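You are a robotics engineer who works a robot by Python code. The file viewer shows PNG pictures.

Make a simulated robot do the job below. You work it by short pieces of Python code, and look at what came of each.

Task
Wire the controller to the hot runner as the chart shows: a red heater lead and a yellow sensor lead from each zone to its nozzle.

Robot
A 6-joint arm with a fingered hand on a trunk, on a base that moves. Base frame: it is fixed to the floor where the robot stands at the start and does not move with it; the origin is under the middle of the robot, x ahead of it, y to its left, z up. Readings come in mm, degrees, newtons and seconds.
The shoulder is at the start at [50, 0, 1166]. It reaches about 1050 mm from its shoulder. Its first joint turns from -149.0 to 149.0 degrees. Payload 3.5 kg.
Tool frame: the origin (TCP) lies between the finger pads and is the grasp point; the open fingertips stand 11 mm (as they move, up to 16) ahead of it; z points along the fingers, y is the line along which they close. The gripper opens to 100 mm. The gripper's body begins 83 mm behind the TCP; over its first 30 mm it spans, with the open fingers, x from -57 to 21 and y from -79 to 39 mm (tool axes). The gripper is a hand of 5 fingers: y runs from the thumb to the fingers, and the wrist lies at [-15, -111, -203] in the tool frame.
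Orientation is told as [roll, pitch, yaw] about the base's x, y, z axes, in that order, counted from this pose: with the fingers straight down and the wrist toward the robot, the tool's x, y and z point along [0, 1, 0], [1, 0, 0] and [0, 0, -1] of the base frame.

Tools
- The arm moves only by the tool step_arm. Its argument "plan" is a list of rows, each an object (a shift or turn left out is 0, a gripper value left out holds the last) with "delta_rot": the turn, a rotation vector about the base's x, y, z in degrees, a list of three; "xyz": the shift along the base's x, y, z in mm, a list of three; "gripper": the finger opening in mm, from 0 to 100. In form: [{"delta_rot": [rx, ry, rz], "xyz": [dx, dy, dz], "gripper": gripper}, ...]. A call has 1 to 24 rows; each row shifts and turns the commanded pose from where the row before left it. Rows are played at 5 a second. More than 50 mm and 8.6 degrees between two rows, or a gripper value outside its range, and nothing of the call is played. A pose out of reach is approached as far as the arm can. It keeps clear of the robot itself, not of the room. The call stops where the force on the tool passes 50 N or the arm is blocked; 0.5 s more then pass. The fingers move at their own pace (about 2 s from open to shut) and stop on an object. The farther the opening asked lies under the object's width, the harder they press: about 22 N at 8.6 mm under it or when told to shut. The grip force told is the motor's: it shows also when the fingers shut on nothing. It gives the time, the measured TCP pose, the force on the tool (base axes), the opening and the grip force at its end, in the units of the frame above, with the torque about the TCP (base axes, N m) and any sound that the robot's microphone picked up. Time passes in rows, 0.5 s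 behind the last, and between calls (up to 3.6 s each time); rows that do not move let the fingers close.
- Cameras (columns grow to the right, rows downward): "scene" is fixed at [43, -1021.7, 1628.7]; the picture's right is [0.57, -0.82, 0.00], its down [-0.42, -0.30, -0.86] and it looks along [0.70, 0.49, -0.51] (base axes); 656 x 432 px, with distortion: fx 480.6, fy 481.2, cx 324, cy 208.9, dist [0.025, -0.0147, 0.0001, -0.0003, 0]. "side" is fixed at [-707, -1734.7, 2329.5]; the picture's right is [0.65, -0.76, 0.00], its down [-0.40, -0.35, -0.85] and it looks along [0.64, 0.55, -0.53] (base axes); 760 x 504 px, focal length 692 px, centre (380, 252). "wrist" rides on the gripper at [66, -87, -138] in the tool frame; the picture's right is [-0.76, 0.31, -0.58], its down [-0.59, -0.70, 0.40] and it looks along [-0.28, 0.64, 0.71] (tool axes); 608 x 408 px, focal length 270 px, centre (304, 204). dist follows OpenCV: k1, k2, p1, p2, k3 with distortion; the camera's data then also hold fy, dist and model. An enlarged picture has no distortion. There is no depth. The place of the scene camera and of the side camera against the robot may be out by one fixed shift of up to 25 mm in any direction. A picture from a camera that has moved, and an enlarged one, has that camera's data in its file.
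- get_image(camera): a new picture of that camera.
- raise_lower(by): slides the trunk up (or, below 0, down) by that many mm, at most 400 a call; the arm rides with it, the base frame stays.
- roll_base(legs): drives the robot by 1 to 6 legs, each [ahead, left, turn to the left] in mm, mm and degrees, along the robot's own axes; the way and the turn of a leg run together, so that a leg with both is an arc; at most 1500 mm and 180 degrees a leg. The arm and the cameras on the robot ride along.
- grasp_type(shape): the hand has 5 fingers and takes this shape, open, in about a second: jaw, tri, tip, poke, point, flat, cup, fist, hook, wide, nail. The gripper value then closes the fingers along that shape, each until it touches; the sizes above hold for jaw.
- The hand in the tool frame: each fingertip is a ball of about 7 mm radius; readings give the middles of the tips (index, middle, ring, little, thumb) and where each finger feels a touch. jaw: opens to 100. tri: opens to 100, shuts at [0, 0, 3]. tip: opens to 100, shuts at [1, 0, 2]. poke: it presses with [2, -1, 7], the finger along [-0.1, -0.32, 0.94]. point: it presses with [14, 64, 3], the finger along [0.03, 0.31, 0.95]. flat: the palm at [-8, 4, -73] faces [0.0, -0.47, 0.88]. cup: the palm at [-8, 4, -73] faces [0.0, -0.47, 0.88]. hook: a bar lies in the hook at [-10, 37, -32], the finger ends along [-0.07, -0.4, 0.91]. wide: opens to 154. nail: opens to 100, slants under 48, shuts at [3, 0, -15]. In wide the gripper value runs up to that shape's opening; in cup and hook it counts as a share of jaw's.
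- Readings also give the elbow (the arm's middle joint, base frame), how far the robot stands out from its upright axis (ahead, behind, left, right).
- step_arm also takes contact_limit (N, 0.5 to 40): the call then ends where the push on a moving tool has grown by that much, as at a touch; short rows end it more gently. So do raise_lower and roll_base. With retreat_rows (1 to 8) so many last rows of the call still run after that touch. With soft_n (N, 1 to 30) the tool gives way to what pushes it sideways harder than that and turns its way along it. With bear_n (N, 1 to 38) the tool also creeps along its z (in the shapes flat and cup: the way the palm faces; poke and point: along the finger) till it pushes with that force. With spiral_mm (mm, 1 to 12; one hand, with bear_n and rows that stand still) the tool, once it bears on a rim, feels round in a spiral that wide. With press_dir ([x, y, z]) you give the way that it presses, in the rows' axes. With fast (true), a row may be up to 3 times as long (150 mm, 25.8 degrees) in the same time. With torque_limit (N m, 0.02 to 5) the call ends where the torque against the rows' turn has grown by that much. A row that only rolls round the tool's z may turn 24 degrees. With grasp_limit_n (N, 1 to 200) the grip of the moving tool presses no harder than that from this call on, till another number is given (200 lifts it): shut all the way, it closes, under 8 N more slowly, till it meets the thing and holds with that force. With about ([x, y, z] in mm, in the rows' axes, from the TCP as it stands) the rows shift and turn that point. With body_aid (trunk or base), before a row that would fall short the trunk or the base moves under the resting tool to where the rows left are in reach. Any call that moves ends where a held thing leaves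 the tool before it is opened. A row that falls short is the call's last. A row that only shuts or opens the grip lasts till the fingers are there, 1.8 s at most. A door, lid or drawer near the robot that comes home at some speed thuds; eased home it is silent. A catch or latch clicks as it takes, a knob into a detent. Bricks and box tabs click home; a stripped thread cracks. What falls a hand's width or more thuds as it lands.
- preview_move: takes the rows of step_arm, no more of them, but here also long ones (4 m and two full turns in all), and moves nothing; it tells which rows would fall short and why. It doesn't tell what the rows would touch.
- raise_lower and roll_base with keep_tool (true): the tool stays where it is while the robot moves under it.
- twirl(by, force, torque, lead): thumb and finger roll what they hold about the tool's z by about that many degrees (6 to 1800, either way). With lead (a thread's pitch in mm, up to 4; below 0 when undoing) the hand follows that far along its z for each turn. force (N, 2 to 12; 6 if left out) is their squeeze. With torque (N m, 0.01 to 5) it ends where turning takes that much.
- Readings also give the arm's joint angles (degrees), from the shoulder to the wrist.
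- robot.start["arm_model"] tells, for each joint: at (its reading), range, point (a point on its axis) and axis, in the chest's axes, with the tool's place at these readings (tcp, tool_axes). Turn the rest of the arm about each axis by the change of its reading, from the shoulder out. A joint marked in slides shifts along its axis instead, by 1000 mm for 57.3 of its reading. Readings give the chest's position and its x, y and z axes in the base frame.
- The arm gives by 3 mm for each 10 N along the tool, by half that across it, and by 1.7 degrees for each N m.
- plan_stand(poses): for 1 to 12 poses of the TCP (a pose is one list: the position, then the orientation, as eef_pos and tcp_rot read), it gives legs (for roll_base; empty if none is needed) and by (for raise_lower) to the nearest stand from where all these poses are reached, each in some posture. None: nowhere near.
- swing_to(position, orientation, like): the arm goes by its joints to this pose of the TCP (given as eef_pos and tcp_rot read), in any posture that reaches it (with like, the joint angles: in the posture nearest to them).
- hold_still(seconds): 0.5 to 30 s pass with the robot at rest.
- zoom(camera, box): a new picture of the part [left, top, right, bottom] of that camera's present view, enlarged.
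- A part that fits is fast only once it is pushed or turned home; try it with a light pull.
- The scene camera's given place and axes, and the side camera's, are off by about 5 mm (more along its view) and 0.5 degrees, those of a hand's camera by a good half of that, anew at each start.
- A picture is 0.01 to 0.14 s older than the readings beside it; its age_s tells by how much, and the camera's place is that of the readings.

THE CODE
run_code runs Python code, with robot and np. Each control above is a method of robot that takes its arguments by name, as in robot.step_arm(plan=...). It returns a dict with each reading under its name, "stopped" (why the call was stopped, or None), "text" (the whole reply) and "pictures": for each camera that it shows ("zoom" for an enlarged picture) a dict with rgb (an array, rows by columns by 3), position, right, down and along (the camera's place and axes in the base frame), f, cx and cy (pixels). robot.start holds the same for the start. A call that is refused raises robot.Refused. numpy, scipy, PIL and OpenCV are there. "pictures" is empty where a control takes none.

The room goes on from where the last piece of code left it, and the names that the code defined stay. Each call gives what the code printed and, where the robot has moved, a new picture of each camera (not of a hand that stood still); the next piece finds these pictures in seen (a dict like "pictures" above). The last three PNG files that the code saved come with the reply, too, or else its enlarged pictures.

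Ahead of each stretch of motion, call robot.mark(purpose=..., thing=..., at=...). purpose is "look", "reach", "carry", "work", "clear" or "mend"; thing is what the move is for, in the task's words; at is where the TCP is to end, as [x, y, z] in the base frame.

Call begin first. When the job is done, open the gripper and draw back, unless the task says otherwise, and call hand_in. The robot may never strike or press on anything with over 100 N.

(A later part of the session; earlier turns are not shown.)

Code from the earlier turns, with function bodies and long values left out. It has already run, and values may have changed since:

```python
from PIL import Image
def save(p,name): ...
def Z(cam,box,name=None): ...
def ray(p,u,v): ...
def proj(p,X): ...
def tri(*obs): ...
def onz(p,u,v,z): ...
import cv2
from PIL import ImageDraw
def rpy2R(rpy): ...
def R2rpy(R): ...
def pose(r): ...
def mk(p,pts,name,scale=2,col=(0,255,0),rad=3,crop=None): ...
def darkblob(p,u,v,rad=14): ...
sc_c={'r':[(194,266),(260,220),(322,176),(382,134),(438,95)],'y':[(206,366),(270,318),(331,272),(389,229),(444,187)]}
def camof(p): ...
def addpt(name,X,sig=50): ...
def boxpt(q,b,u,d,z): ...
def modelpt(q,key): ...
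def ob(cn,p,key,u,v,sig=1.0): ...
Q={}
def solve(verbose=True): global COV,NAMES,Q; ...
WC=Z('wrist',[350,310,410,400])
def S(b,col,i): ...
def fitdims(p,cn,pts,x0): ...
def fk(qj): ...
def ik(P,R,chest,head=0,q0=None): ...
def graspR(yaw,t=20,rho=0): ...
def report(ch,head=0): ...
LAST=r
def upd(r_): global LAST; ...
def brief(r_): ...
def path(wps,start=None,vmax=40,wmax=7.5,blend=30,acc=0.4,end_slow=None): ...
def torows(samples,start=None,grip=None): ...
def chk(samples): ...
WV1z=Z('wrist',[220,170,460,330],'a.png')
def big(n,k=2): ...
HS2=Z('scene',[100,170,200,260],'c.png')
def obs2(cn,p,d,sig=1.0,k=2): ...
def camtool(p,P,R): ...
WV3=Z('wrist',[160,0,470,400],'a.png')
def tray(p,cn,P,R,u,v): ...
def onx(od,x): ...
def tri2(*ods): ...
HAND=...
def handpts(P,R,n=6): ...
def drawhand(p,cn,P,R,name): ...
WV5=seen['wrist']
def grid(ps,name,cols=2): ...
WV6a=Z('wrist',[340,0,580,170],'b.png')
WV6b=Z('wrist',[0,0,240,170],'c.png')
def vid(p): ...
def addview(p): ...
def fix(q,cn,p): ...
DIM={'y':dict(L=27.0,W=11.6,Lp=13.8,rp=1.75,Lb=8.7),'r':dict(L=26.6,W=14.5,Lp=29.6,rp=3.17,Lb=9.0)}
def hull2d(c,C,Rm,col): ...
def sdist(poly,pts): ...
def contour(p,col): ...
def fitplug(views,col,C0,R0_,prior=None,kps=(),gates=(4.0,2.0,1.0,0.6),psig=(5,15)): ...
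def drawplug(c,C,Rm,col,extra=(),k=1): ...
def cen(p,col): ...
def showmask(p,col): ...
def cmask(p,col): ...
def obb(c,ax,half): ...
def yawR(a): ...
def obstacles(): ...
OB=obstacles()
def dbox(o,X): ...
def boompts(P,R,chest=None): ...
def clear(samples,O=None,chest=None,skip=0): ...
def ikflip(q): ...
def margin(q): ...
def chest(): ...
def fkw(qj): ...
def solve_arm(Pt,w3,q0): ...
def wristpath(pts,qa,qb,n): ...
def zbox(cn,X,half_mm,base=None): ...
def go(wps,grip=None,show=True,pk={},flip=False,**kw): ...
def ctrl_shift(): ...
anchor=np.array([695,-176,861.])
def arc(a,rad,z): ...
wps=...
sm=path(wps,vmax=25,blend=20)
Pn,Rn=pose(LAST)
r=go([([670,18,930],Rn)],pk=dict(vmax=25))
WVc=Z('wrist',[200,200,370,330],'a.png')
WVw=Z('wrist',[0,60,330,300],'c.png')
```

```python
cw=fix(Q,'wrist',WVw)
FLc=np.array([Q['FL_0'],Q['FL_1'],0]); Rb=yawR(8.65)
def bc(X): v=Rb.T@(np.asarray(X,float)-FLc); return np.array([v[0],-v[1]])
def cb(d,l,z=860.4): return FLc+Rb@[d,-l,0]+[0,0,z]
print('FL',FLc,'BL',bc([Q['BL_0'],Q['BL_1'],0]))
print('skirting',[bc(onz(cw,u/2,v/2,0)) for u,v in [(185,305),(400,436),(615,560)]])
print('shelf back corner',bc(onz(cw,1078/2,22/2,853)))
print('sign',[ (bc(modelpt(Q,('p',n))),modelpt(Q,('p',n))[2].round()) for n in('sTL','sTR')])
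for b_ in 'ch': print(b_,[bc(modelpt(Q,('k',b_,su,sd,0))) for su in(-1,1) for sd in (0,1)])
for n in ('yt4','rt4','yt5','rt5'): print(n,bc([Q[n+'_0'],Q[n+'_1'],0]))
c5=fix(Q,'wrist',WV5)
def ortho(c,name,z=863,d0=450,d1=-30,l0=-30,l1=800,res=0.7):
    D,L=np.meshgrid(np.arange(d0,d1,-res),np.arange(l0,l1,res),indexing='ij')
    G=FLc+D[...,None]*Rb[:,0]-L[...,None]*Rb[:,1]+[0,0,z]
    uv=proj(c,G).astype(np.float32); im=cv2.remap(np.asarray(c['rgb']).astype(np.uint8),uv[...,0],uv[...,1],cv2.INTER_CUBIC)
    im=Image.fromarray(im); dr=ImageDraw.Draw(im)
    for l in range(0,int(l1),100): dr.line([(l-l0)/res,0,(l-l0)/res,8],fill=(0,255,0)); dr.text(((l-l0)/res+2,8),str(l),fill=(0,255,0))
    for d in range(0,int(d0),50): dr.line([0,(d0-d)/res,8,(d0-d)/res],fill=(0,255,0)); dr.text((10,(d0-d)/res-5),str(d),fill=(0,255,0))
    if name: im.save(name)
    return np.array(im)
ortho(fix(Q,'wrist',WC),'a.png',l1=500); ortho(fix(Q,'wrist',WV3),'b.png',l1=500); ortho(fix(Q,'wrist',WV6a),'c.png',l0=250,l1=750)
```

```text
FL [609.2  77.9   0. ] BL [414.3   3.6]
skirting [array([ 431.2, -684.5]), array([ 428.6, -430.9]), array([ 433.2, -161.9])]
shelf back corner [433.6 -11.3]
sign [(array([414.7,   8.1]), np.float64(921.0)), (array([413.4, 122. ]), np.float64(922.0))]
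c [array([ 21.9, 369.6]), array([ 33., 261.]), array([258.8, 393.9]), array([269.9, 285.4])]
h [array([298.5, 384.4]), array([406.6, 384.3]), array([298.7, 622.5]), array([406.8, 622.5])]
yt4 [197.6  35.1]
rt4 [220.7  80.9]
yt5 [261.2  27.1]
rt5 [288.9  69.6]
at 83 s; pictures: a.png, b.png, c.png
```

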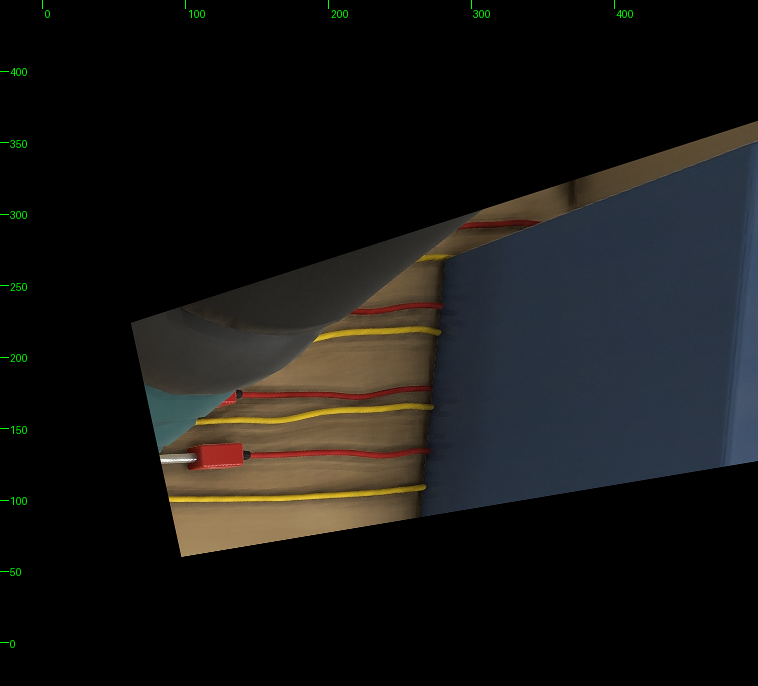

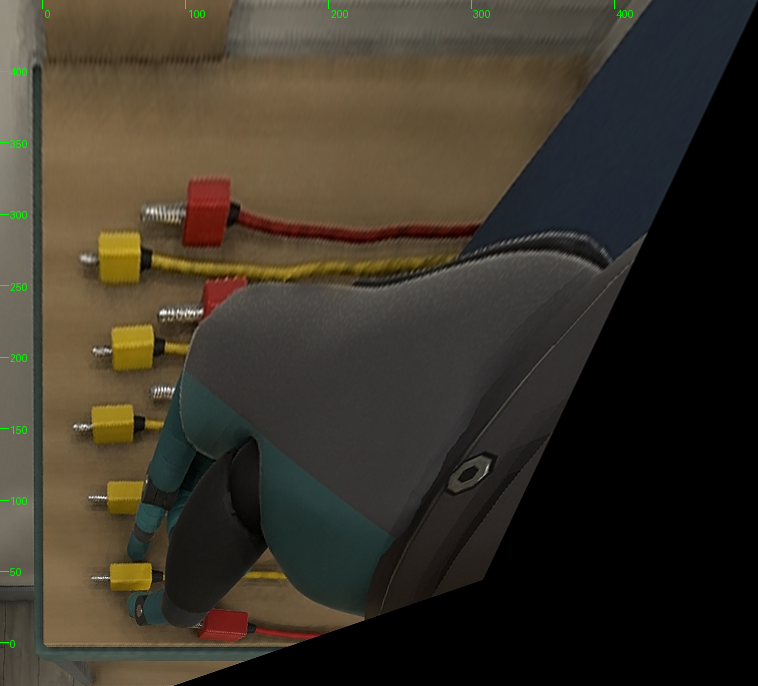

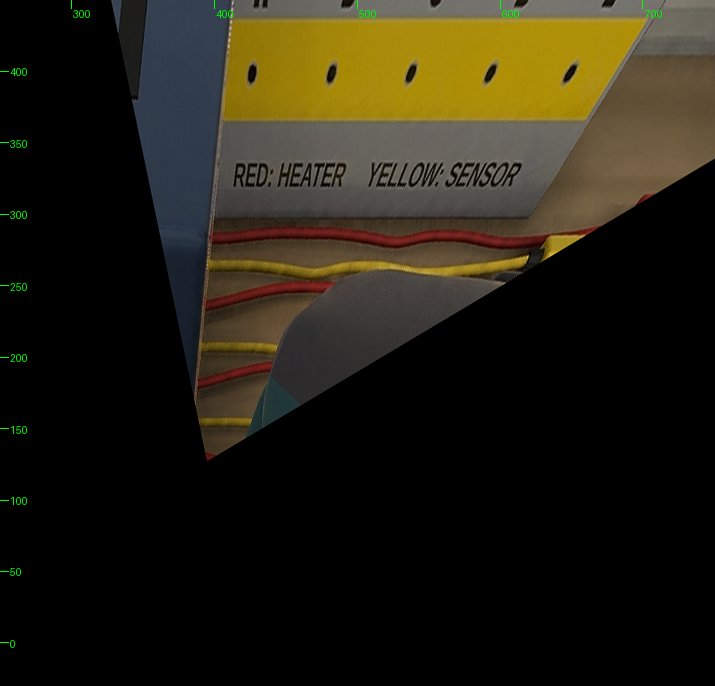

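```python
robot.mark(purpose='reach',thing='yellow sensor lead 5, left plug',at=[879,66,872])
r=upd(robot.roll_base(legs=[[218,0,0]])); brief(r)
r=upd(robot.grasp_type(shape='nail')); brief(r)
Rg=graspR(99,15)
r=go([([879,62,925],Rg)],grip=22)
r=upd(robot.hold_still(seconds=0.8)); brief(r)
WVn=Z('wrist',[200,170,400,330],'a.png'); HSn=zbox('scene',pose(LAST)[0]+[0,0,10],90); save(HSn,'b.png'); big('b.png')
```

```text
stopped: None | t: 85.2 | eef_pos: [889.0, 17.9, 931.9] | tcp_rot: [8.2, 0.2, 10.6] | force: [0.2, -0.4, 0.6] | moment: [-0.01, 0.02, 0.0] | grip_width: 27.7 | grasp_force: 0.1 | fingertips: [[9.5, 20.5, 4.2], [-8.9, 19.9, 3.9], [-24.3, -16.5, -40.7], [-32.5, -15.0, -49.6], [0.0, -20.7, 3.2]] | joint angles: [-12.7, 87.1, 0.0, 11.7, 7.0, -50.1, 2.1]
stopped: None | t: 86.2 | eef_pos: [889.4, 17.1, 932.8] | tcp_rot: [8.2, 0.2, 10.6] | force: [0.2, -1.3, 0.5] | moment: [-0.03, -0.02, 0.0] | grip_width: 99.0 | grasp_force: 0.0 | fingertips: [[1.3, 55.1, 0.3], [-9.7, -10.8, -27.6], [-24.3, -16.5, -40.7], [-32.5, -15.0, -49.6], [0.0, -55.8, 2.2]] | joint angles: [-12.7, 87.1, 0.0, 11.7, 7.0, -50.0, 2.2]
stopped: None | t: 87.6 | eef_pos: [879.9, 62.1, 924.1] | tcp_rot: [15.1, 0.2, 8.9] | force: [-0.9, 0.0, -0.9] | moment: [0.03, 0.02, 0.01] | grip_width: 36.9 | grasp_force: 0.0 | fingertips: [[1.9, 25.9, -14.9], [-9.0, -12.6, -31.6], [-24.3, -16.5, -40.7], [-32.5, -15.0, -49.6], [1.7, -26.1, -15.3]] | joint angles: [-14.9, 85.9, 0.0, 11.7, 11.3, -47.8, 6.4] | joints allow a turn about the tool's z of: [100.0, -90.0]
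stopped: None | t: 88.5 | eef_pos: [880.0, 61.8, 924.2] | tcp_rot: [15.1, 0.1, 8.9] | force: [-0.5, -0.1, 0.1] | mean force: [-0.08, 0.1, 0.03] | moment: [-0.02, 0.0, -0.01] | grip_width: 22.4 | grasp_force: 0.1 | fingertips: [[3.1, 17.8, -13.8], [-8.6, -12.1, -33.6], [-24.4, -16.8, -39.7], [-32.9, -16.8, -49.6], [1.6, -19.2, -14.3]] | joint angles: [-14.9, 85.9, 0.0, 11.7, 11.3, -47.8, 6.3]
at 89 s; pictures: scene, wrist, side, a.png, b.png
```

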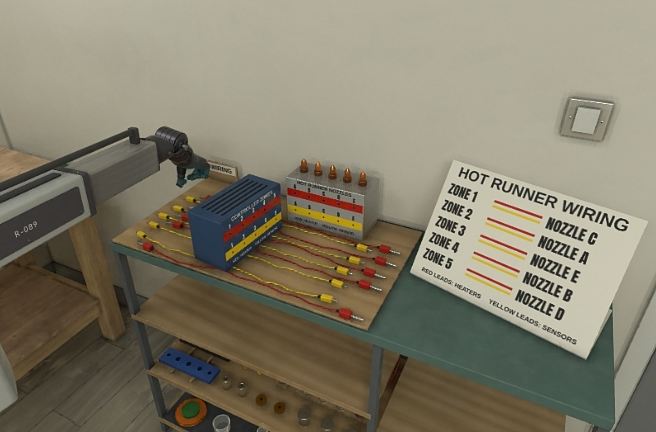

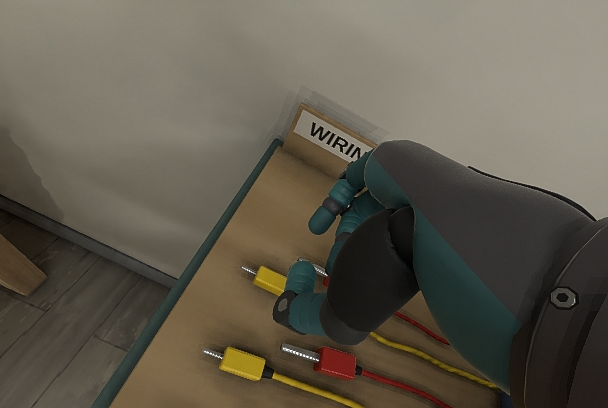

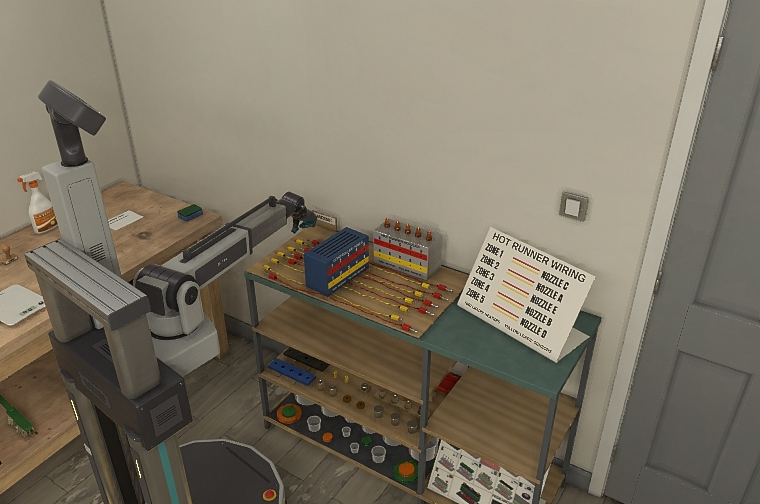

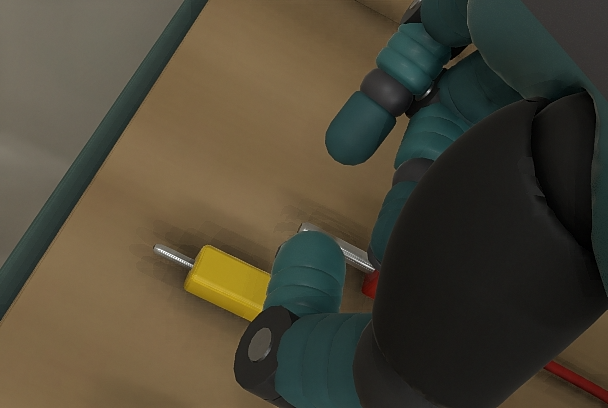

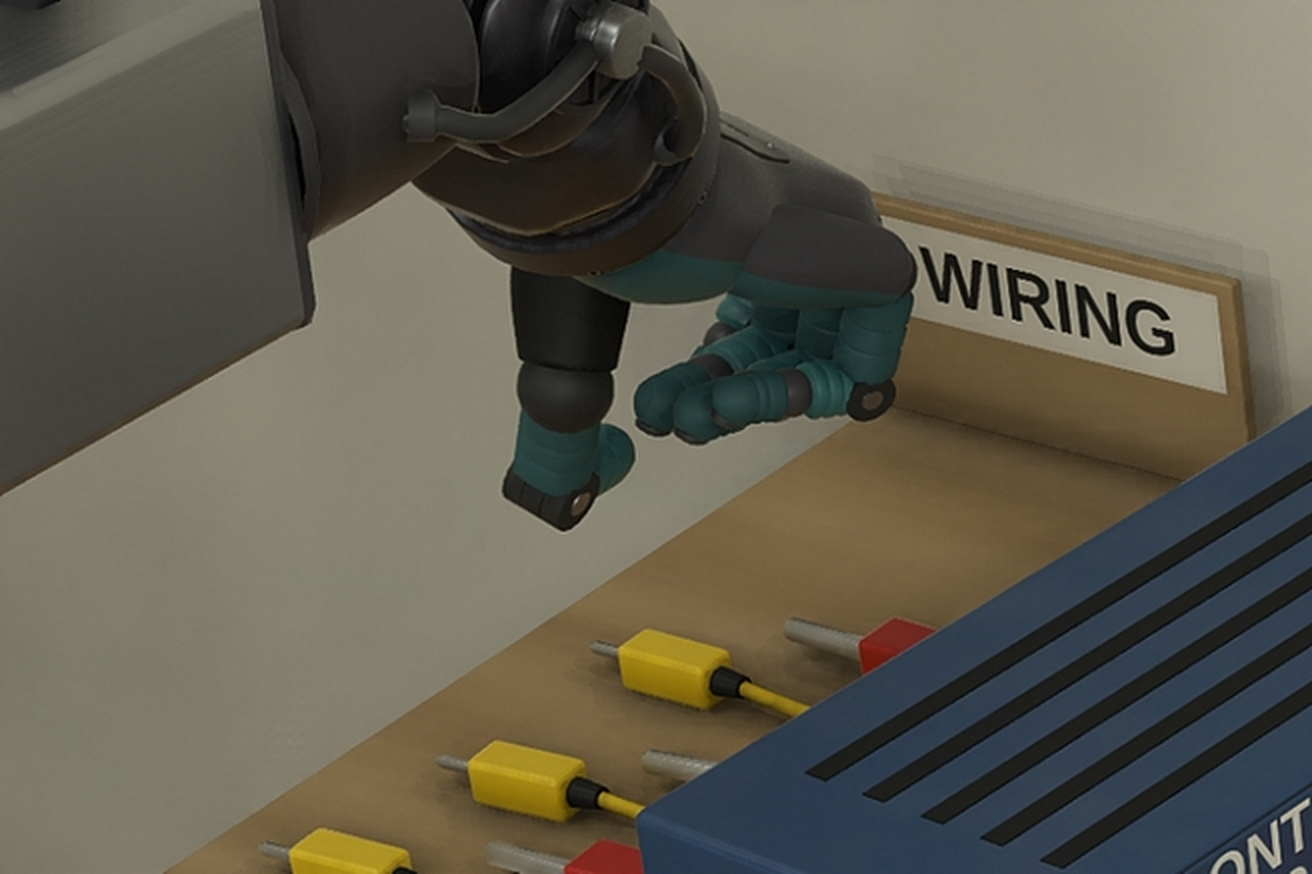

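```python
ZB=860.4
def lying(views,col,xy,yaw,psig=(6,12),gates=(4.0,2.0,1.0,0.6)):
    zc=ZB+DIM[col]['W']/2
    pr=lambda C,Rm:[(C[2]-zc)/0.1,Rm[2,0]/0.002,Rm[2,1]/0.002]
    C,Rm,n=fitplug(views,col,np.array([xy[0],xy[1],zc]),yawR(yaw),prior=pr,psig=psig,gates=gates)
    return C,np.degrees(np.arctan2(Rm[1,0],Rm[0,0])),n
cw=fix(Q,'wrist',WVn); cs=fix(Q,'scene',HSn)
PL={}
for nm,yw in (('y2',98),('y3',102),('y4',102),('y5',99),('r1',93),('r2',102),('r3',100),('r4',100),('r5',100)):
    col=nm[0]; tipxy=np.array([Q[f'{col}t{nm[1]}_0'],Q[f'{col}t{nm[1]}_1']]); d=DIM[col]
    xy=tipxy-(d['L']/2+d['Lp'])*yawR(yw)[:2,0]
    vs=[fix(Q,'wrist',WV1z),fix(Q,'wrist',WV3),fix(Q,'wrist',WV6b),fix(Q,'scene',HS2)]
    C,yw,n=lying(vs,col,xy,yw); PL['L'+nm]=(C,yw); print(nm,C,round(yw,1),n)
C,yw,n=lying([fix(Q,'wrist',WVc)],'y',[668,24],90); PL['Ly1']=(C,yw); print(C,yw,n)
print('y5 wrist',lying([cw],'y',PL['Ly5'][0],PL['Ly5'][1]),'scene',lying([cs],'y',PL['Ly5'][0],PL['Ly5'][1]))
Pn,Rn=pose(LAST)
print('thumb IP',tri2(tray(WVn,'wrist',Pn,Rn,259,344),tray(HSn,'scene',Pn,Rn,290,252)),onx(tray(WVn,'wrist',Pn,Rn,259,344),11))
C,yw=PL['Ly5']; grid([drawplug(cw,C,yawR(yw),'y'),drawplug(cs,C,yawR(yw),'y')],'a.png')
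```

```text
y2 [715.4  33.6 866.2] 100.6 [0, 35, 145, 88]
y3 [762.8  50.8 866.3] 103.6 [31, 73, 144, 62]
y4 [815.8  46.4 866.3] 101.8 [46, 51, 76, 66]
y5 [875.2  62.7 866.3] 100.4 [45, 54, 104, 88]
r1 [637.8 -42.8 868.2] 95.4 [0, 109, 214, 123]
r2 [753.6 -23.  867.7] 106.0 [0, 0, 172, 122]
r3 [794.7 -13.4 867.7] 99.6 [68, 0, 144, 72]
r4 [850.1 -10.3 867.7] 101.9 [79, 23, 113, 0]
r5 [911.8   9.9 867.7] 98.5 [75, 61, 0, 37]
[665.1  21.1 866.2] 88.98757888308467 [146]
y5 wrist (array([876.4,  63.6, 866.2]), np.float64(93.837166913379), [92]) scene (array([875.2,  61.7, 866.2]), np.float64(102.6473996398619), [105])
thumb IP [ -1.4 -35.5  -5.4] [ 11.  -46.8 -26.6]
at 89 s; pictures: a.png
```

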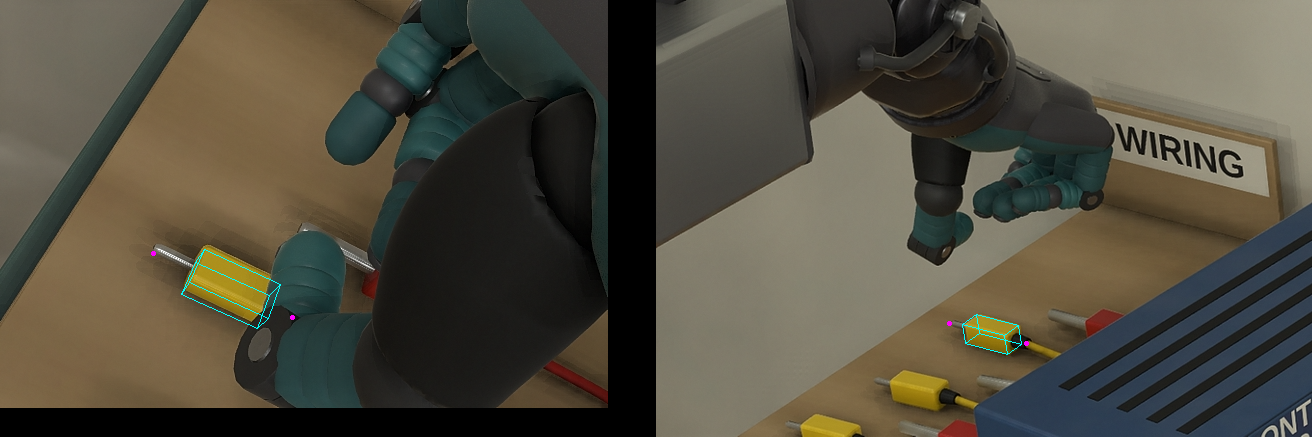

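```python
for nm in ('y2','y3','y4','y5','r1','r2','r3','r4','r5'):
    C,yw=PL['L'+nm]; tipxy=np.array([Q[f'{nm[0]}t{nm[1]}_0'],Q[f'{nm[0]}t{nm[1]}_1']]); v=tipxy-C[:2]
    PL['L'+nm]=(C,np.degrees(np.arctan2(v[1],v[0]))); print(nm,round(yw,1),round(PL['L'+nm][1],1),np.linalg.norm(v).round(1))
C,yw=PL['Ly5']; C=np.array([876.0,63.0,866.2])
Rg=graspR(yw,12); mid=np.array([2.4,-0.7,-14.0])
tgt=C-1.0*yawR(yw)[:,0]; tgt[2]=ZB+13
Pg=tgt-Rg@mid; print(Pg)
r=go([(Pg,Rg)],pk=dict(vmax=25))
r=upd(robot.step_arm(plan=[{'xyz':[0,0,-1.2]}]*7,contact_limit=2.0)); brief(r)
Pn,Rn=pose(LAST); print([ (Pn+Rn@np.array(t))[2].round(1) for t in r['fingertips']])
WVn=Z('wrist',[220,180,380,310],'a.png'); HSn=zbox('scene',Pn+[0,0,10],70); save(HSn,'b.png')
```

```text
y2 100.6 99.0 27.2
y3 103.6 101.4 25.2
y4 101.8 102.6 27.1
y5 100.4 97.5 27.9
r1 95.4 92.5 43.7
r2 106.0 104.3 41.1
r3 99.6 100.3 42.8
r4 101.9 104.2 42.7
r5 98.5 98.7 43.1
[876.8  62.7 859.2]
stopped: None | t: 90.0 | eef_pos: [876.3, 63.8, 858.1] | tcp_rot: [12.0, 0.0, 7.7] | force: [-0.3, 0.1, -0.3] | moment: [-0.02, 0.01, -0.04] | grip_width: 22.4 | grasp_force: 0.0 | fingertips: [[3.1, 17.8, -13.8], [-8.4, -11.8, -31.8], [-23.7, -16.5, -41.5], [-32.9, -16.8, -49.6], [1.5, -18.5, -15.3]] | joint angles: [-16.1, 80.6, 0.0, 11.9, 6.6, -42.4, 9.1] | joints allow a turn about the tool's z of: [90.0, -90.0]
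stopped: stopped in row 7: the force on the tool changed by as much as was asked; the commanded pose now lies on the row's line, as far along as the tool got | t: 92.0 | eef_pos: [875.2, 63.0, 851.7] | tcp_rot: [11.9, 0.0, 7.7] | force: [0.0, 1.2, 1.3] | moment: [-0.08, -0.06, -0.05] | grip_width: 22.4 | grasp_force: 0.2 | fingertips: [[3.1, 17.8, -13.8], [-8.4, -11.8, -31.8], [-23.7, -16.5, -41.5], [-32.9, -16.8, -49.6], [1.5, -18.5, -15.3]] | touch: [None, None, [-35.9, 24.1, -29.8], None, None] | joint angles: [-16.1, 80.2, 0.0, 11.9, 6.6, -41.9, 9.0] | joints allow a turn about the tool's z of: [90.0, -90.0] | stopped in row 7: the force on the tool changed by as much as was asked; the commanded pose now lies on the row's line, as far along as the tool got
[np.float64(865.8), np.float64(881.1), np.float64(887.4), np.float64(893.4), np.float64(867.0)]
at 92 s; pictures: scene, wrist, side, a.png, b.png
```

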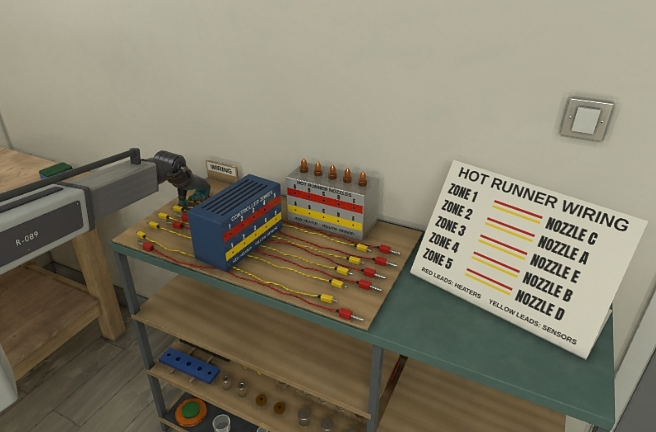

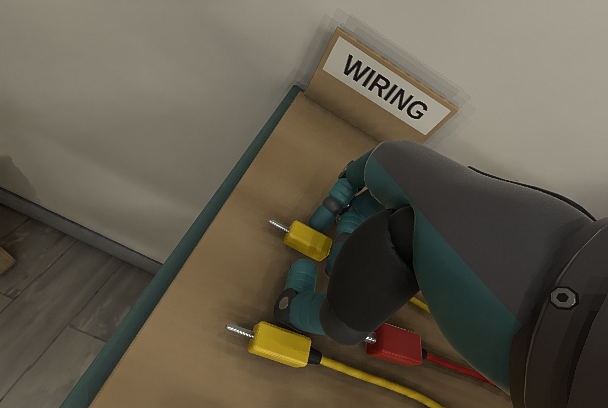

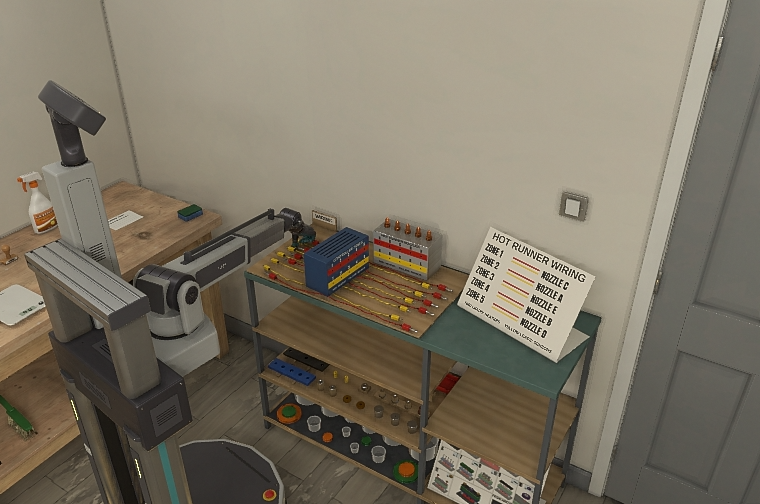

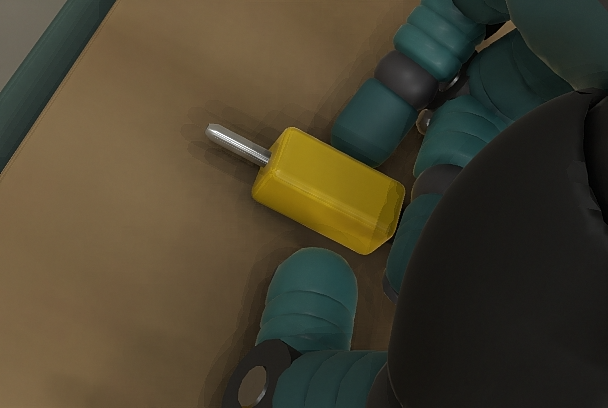

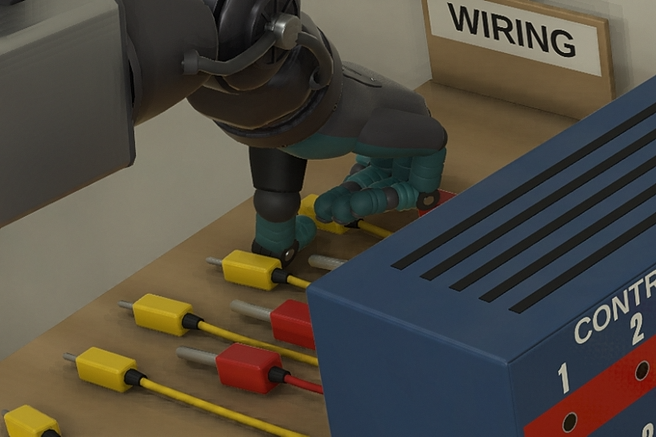

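```python
r=upd(robot.step_arm(plan=[{'xyz':[0,0,0.6],'gripper':0},{'gripper':0},{},{},{}],grasp_limit_n=10)); brief(r)
a=Z('wrist',[220,180,380,310])
robot.mark(purpose='carry',thing='yellow sensor lead 5 to nozzle E',at=[975,-467,895])
r=upd(robot.step_arm(plan=[{'xyz':[0,0,6]},{'xyz':[0,-2,8]},{'xyz':[1,-5,14]},{'xyz':[2,-10,20]},{'xyz':[2,-10,15]}])); brief(r)
b=Z('wrist',[220,180,380,310]); grid([a,b],'a.png'); HSn=zbox('scene',pose(LAST)[0]+[0,0,10],70); save(HSn,'b.png')
```

```text
stopped: None | t: 94.2 | eef_pos: [876.6, 61.6, 853.8] | tcp_rot: [12.0, 0.0, 7.7] | force: [0.2, -0.2, 0.6] | mean force: [-0.03, -0.17, -0.04] | moment: [-0.01, -0.01, 0.01] | grip_width: 7.1 | grasp_force: 10.0 | fingertips: [[3.6, 11.5, -14.5], [-7.6, -16.2, -46.1], [-23.4, -20.1, -52.5], [-31.4, -18.4, -61.5], [3.5, -11.8, -15.6]] | touch: [[3.6, 4.8, -14.8], None, None, None, [2.4, -6.1, -14.9]] | joint angles: [-16.0, 80.3, 0.0, 11.9, 6.8, -42.1, 8.9] | joints allow a turn about the tool's z of: [90.0, -90.0]
stopped: None | t: 95.6 | eef_pos: [880.2, 36.1, 916.8] | tcp_rot: [12.1, 0.1, 7.7] | force: [0.1, -0.2, 0.4] | moment: [-0.01, 0.02, 0.0] | grip_width: 7.1 | grasp_force: 10.0 | fingertips: [[3.6, 11.5, -14.5], [-8.1, -14.8, -48.0], [-23.1, -19.1, -55.7], [-32.7, -16.9, -63.0], [3.5, -11.8, -15.6]] | touch: [[2.9, 6.6, -15.7], None, None, None, [3.2, -7.3, -14.8]] | joint angles: [-13.8, 85.5, 0.0, 11.3, 8.1, -47.5, 6.7] | joints allow a turn about the tool's z of: [100.0, -90.0]
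at 96 s; pictures: scene, wrist, side, a.png, b.png
```

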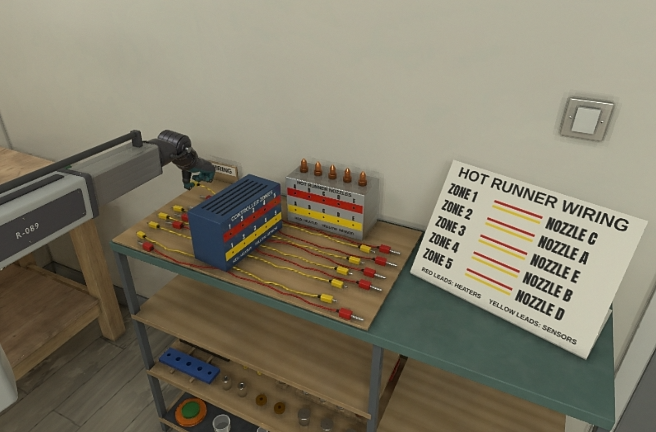

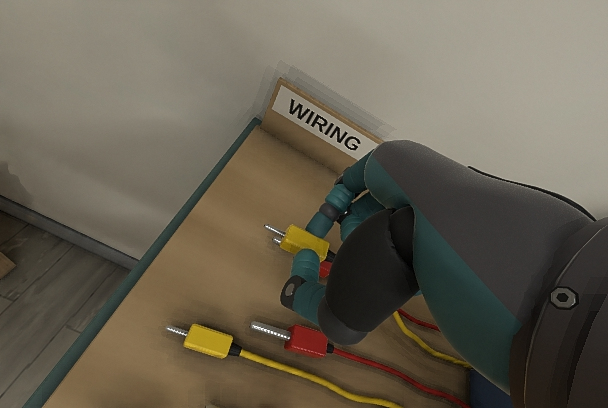

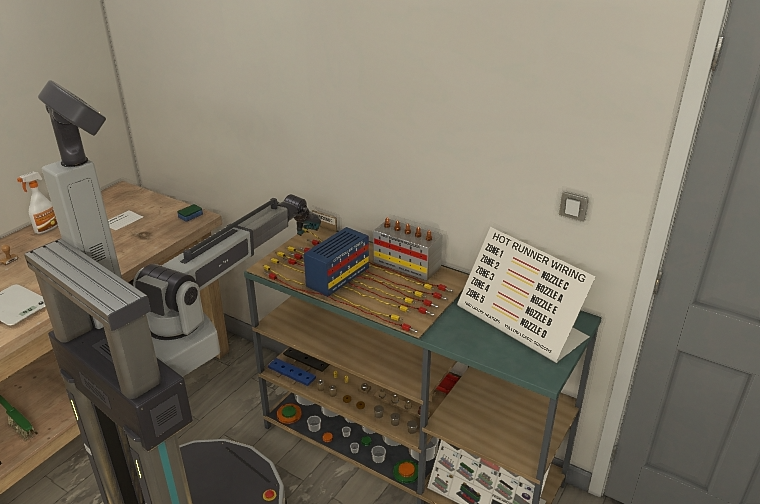

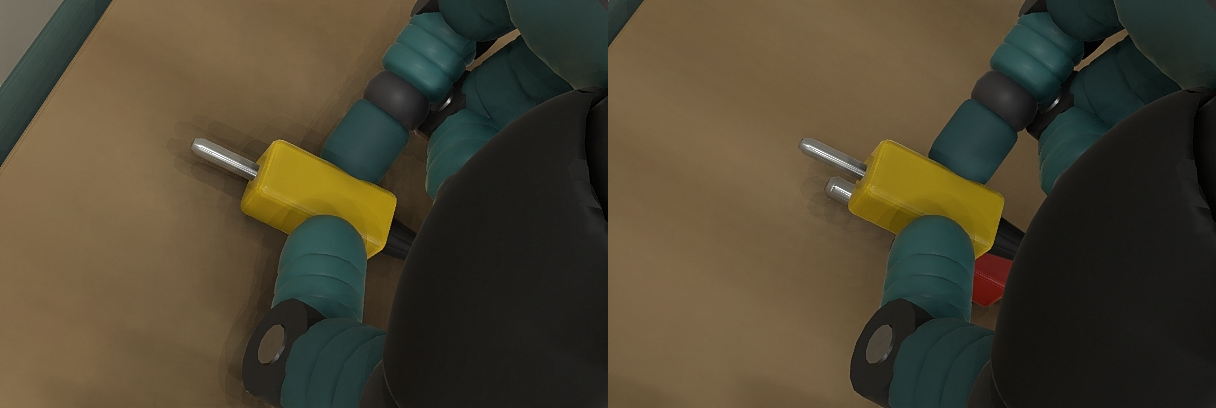

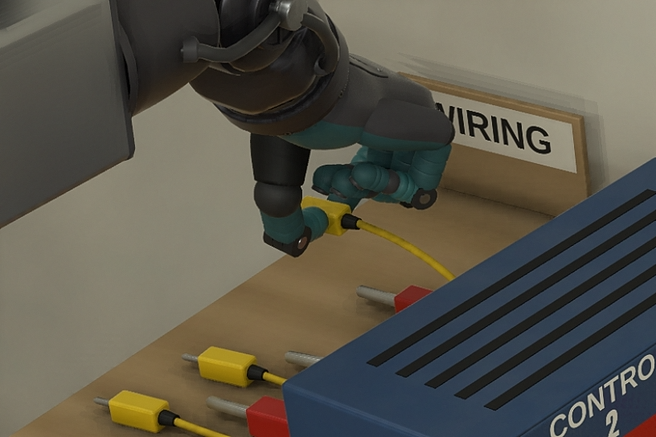

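```python
HANDT=list(HAND)
HAND[0]=((3,-12,-15),(0,-40,-22),8); HAND[1]=((0,-40,-22),(-1,-40,-48),10.5); HAND[2]=((-1,-40,-48),(0,-35,-95),15)
HAND[3]=((3,11,-15),(4,33,-42),8); HAND[4]=((4,33,-42),(6,24,-80),10)
for i,(x_,y_,z_) in ((5,(-11,24,-38)),(7,(-30,23,-38)),(9,(-47,18,-42))):
    HAND[i]=(HAND[i][0],(x_,y_,z_),9); HAND[i+1]=((x_,y_,z_),HAND[i+1][1],10)
wps=[([915,-30,985],graspR(85,12)),([950,-135,1020],graspR(60,12))]
sm=path(wps,vmax=30); print(chk(sm),clear(sm))
r=go(wps,pk=dict(vmax=30))
corner=modelpt(Q,('k','c',1,1,0))
a=zbox('wrist',corner,90); save(a,'a.png'); big('a.png'); b=Z('wrist',[220,180,380,310],'b.png'); Z('scene',[220,110,340,240],'c.png')
```

```text
[] {'c': (30.4, 6, 10)}
stopped: None | t: 97.8 | eef_pos: [951.5, -134.4, 1021.7] | tcp_rot: [12.0, -0.1, -29.8] | force: [0.0, 0.6, -1.1] | moment: [0.01, 0.01, 0.01] | grip_width: 7.1 | grasp_force: 10.0 | fingertips: [[3.6, 11.5, -14.5], [-8.1, -14.8, -48.0], [-23.1, -19.1, -55.7], [-32.7, -16.9, -63.0], [3.5, -11.8, -15.6]] | touch: [[4.5, 5.7, -15.2], None, None, None, [2.3, -6.0, -14.9]] | joint angles: [-5.6, 94.1, 0.0, 13.1, -14.7, -58.0, 43.3] | joints allow a turn about the tool's z of: [60.0, -110.0]
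at 98 s; pictures: scene, wrist, side, a.png, b.png, c.png
```

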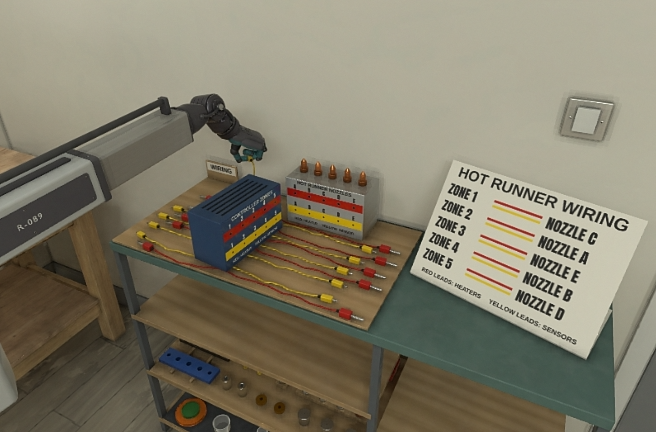

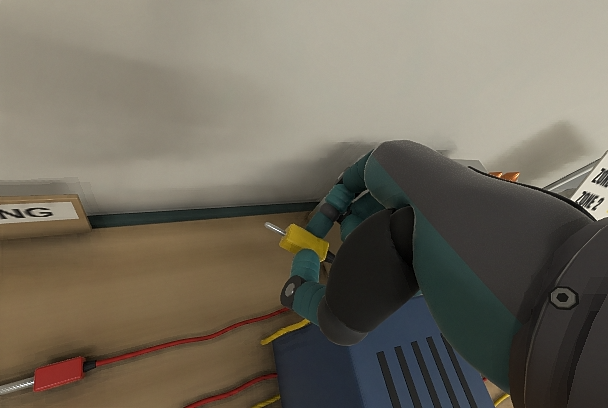

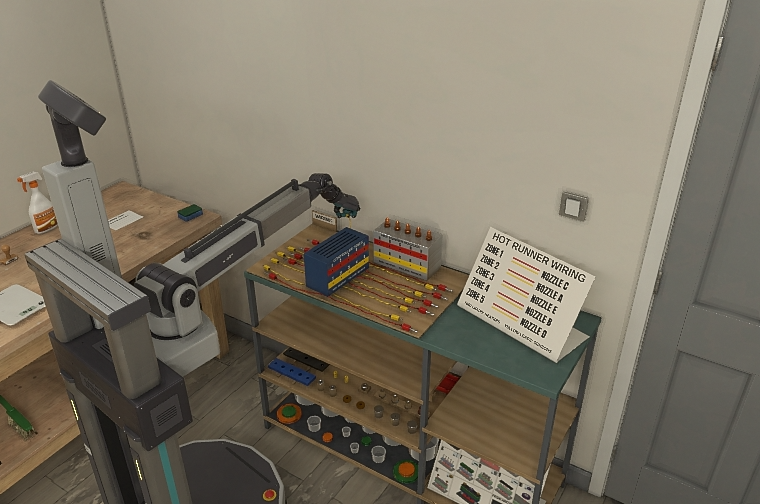

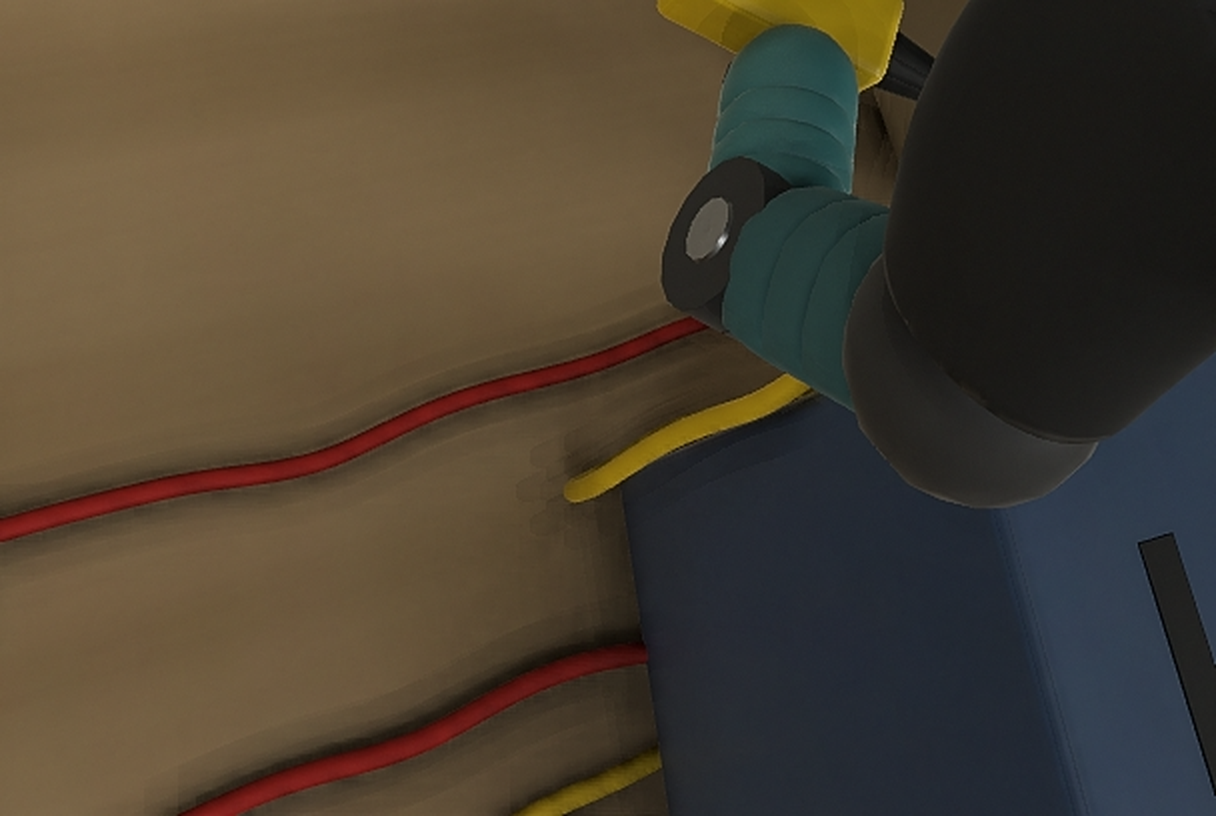

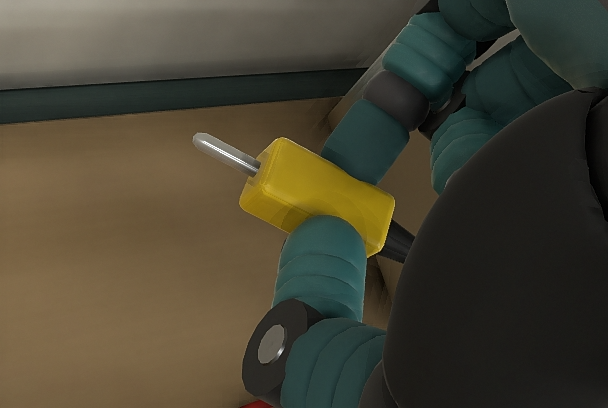

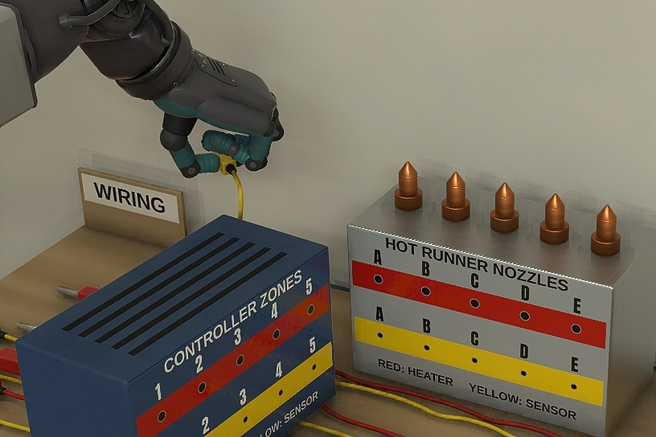

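```python
wps=[([965,-240,1018],graspR(55,12))]
sm=path(wps,vmax=10,acc=1); print(chk(sm),clear(sm))
r=go(wps,pk=dict(vmax=10,acc=1),contact_limit=2.0)
a=zbox('wrist',corner,90); save(a,'a.png'); b=Z('wrist',[220,180,380,310],'b.png'); Z('scene',[220,110,340,240],'c.png')
```

```text
[] {'c': (25.7, 10, 1), 'h': (22.2, 10, 3), 'nozzles': (6.0, 10, 4)}
stopped: None | t: 102.8 | eef_pos: [963.6, -241.4, 1016.2] | tcp_rot: [11.7, -0.1, -35.0] | force: [-0.8, 0.4, -0.7] | moment: [0.04, -0.02, -0.06] | grip_width: 6.8 | grasp_force: 9.9 | fingertips: [[3.6, 11.5, -14.5], [-8.1, -14.8, -48.0], [-23.1, -19.1, -55.7], [-32.7, -16.9, -63.0], [3.5, -11.8, -15.6]] | touch: [[4.0, 5.9, -15.1], None, None, None, [1.9, -7.5, -14.2]] | joint angles: [2.1, 93.7, 0.0, 13.8, -13.1, -57.1, 40.3] | joints allow a turn about the tool's z of: [60.0, -100.0]
at 104 s; pictures: scene, wrist, side, a.png, b.png, c.png
```

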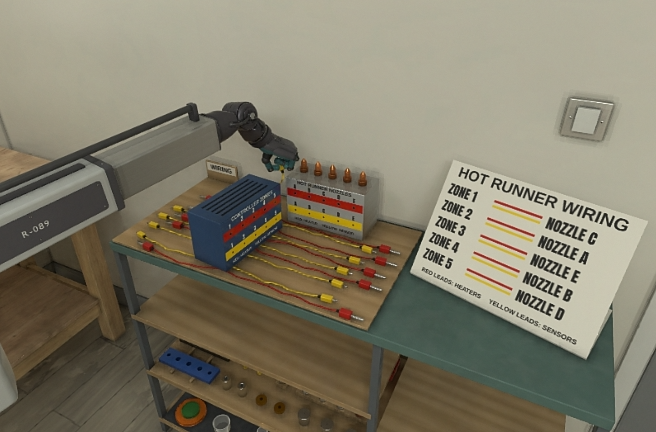

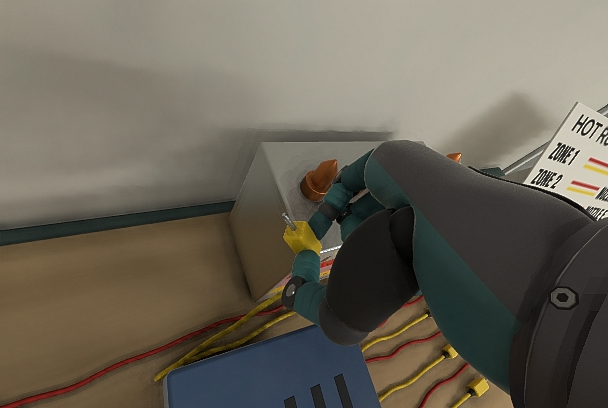

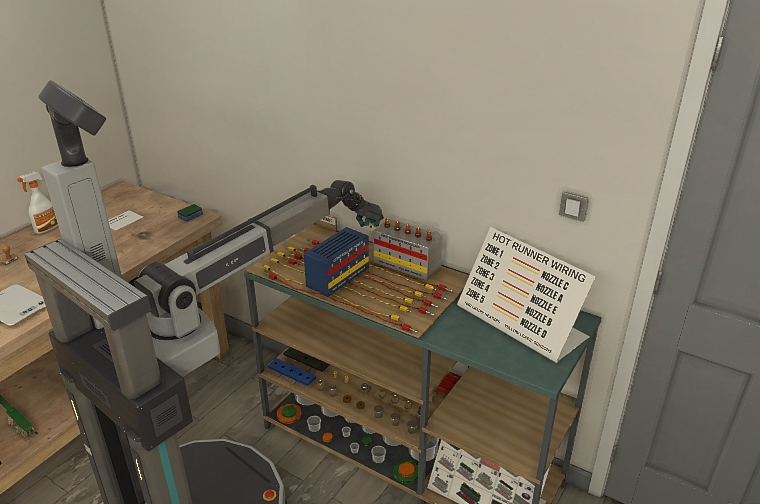

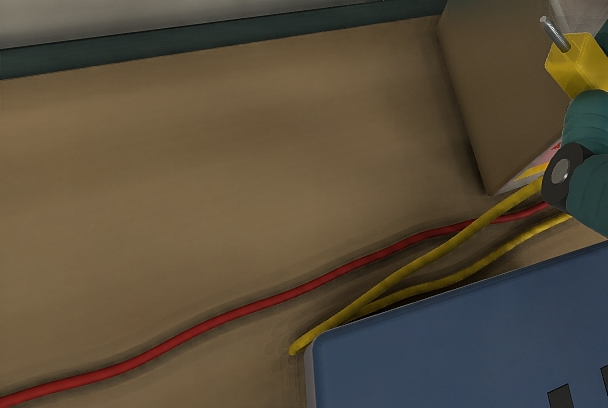

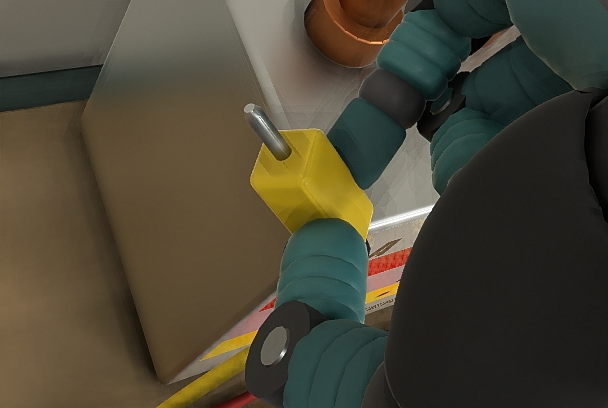

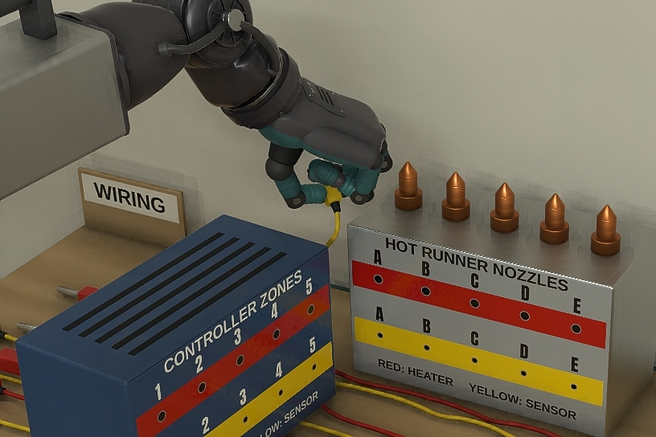

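```python
def wallfix():
    OB['wall']=obb(cb(440+50,400,1000),Rb,[50,1500,1000]); OB['sign']=obb(cb(418,65,895),Rb,[4,63,36])
wallfix()
MID=np.array([3.0,0.0,-15.0])
def at(Cp,R_): return (np.array(Cp,float)-R_@MID,R_)
def safe(wps,lim=5,ignore=(),**pk):
    sm=path(wps,**pk); bad=chk(sm); cl=clear(sm[1:] if len(sm)>1 else sm); print(len(sm),bad,cl)
    assert not bad and all(v[0]>lim for k,v in cl.items() if k not in ignore)
robot.mark(purpose='mend',thing='free yellow sensor lead 5 from the corner of the controller',at=[972,52,886])
az=np.radians(14); dirp=np.array([np.sin(az),np.cos(az),0.17]); dirp/=np.linalg.norm(dirp)
Rp=graspR(76,24)
wps=[at([955,-150,1025],graspR(62,14)),at([962,-40,950],graspR(72,20)),at(corner+dirp*205,Rp)]
safe(wps,vmax=25,blend=25)
r=go(wps,pk=dict(vmax=25,blend=25))
r=go([at(corner+dirp*240,Rp)],pk=dict(vmax=3,acc=1),contact_limit=4)
a=Z('wrist',[220,180,380,310],'a.png'); Z('scene',[170,130,400,290],'c.png')
```

```text
15 [] {'c': (17.5, 5, 9), 'h': (30.3, 0, 8), 'nozzles': (25.7, 0, 4), 'board': (26.8, 13, 0), 'sign': (29.6, 13, 4)}
stopped: None | t: 107.8 | eef_pos: [969.6, 38.9, 878.8] | tcp_rot: [24.0, 0.2, -14.3] | force: [0.4, -1.0, 0.9] | moment: [-0.01, 0.02, 0.0] | grip_width: 6.8 | grasp_force: 10.1 | fingertips: [[3.6, 11.5, -14.5], [-8.0, -14.8, -48.9], [-23.1, -19.1, -55.7], [-32.7, -16.9, -63.0], [2.1, -12.1, -15.2]] | touch: [[4.9, 7.3, -14.9], None, None, None, [1.7, -6.2, -14.3]] | joint angles: [-13.2, 81.7, 0.0, 15.1, 1.1, -38.9, 35.1] | joints allow a turn about the tool's z of: [50.0, -80.0]
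stopped: None | t: 110.5 | eef_pos: [977.2, 68.2, 886.2] | tcp_rot: [24.1, 0.2, -14.1] | force: [-0.1, 0.7, -0.9] | moment: [0.02, 0.0, 0.04] | grip_width: 6.5 | grasp_force: 9.3 | fingertips: [[3.6, 11.5, -14.5], [-8.0, -14.8, -48.9], [-23.1, -19.1, -55.7], [-32.7, -16.9, -63.0], [3.1, -12.5, -14.8]] | touch: [[3.6, 5.6, -14.6], None, None, None, [2.0, -5.8, -13.7]] | joint angles: [-15.3, 82.4, 0.0, 15.9, -0.9, -39.3, 38.0] | joints allow a turn about the tool's z of: [40.0, -70.0]
at 111 s; pictures: scene, wrist, side, a.png, c.png
```

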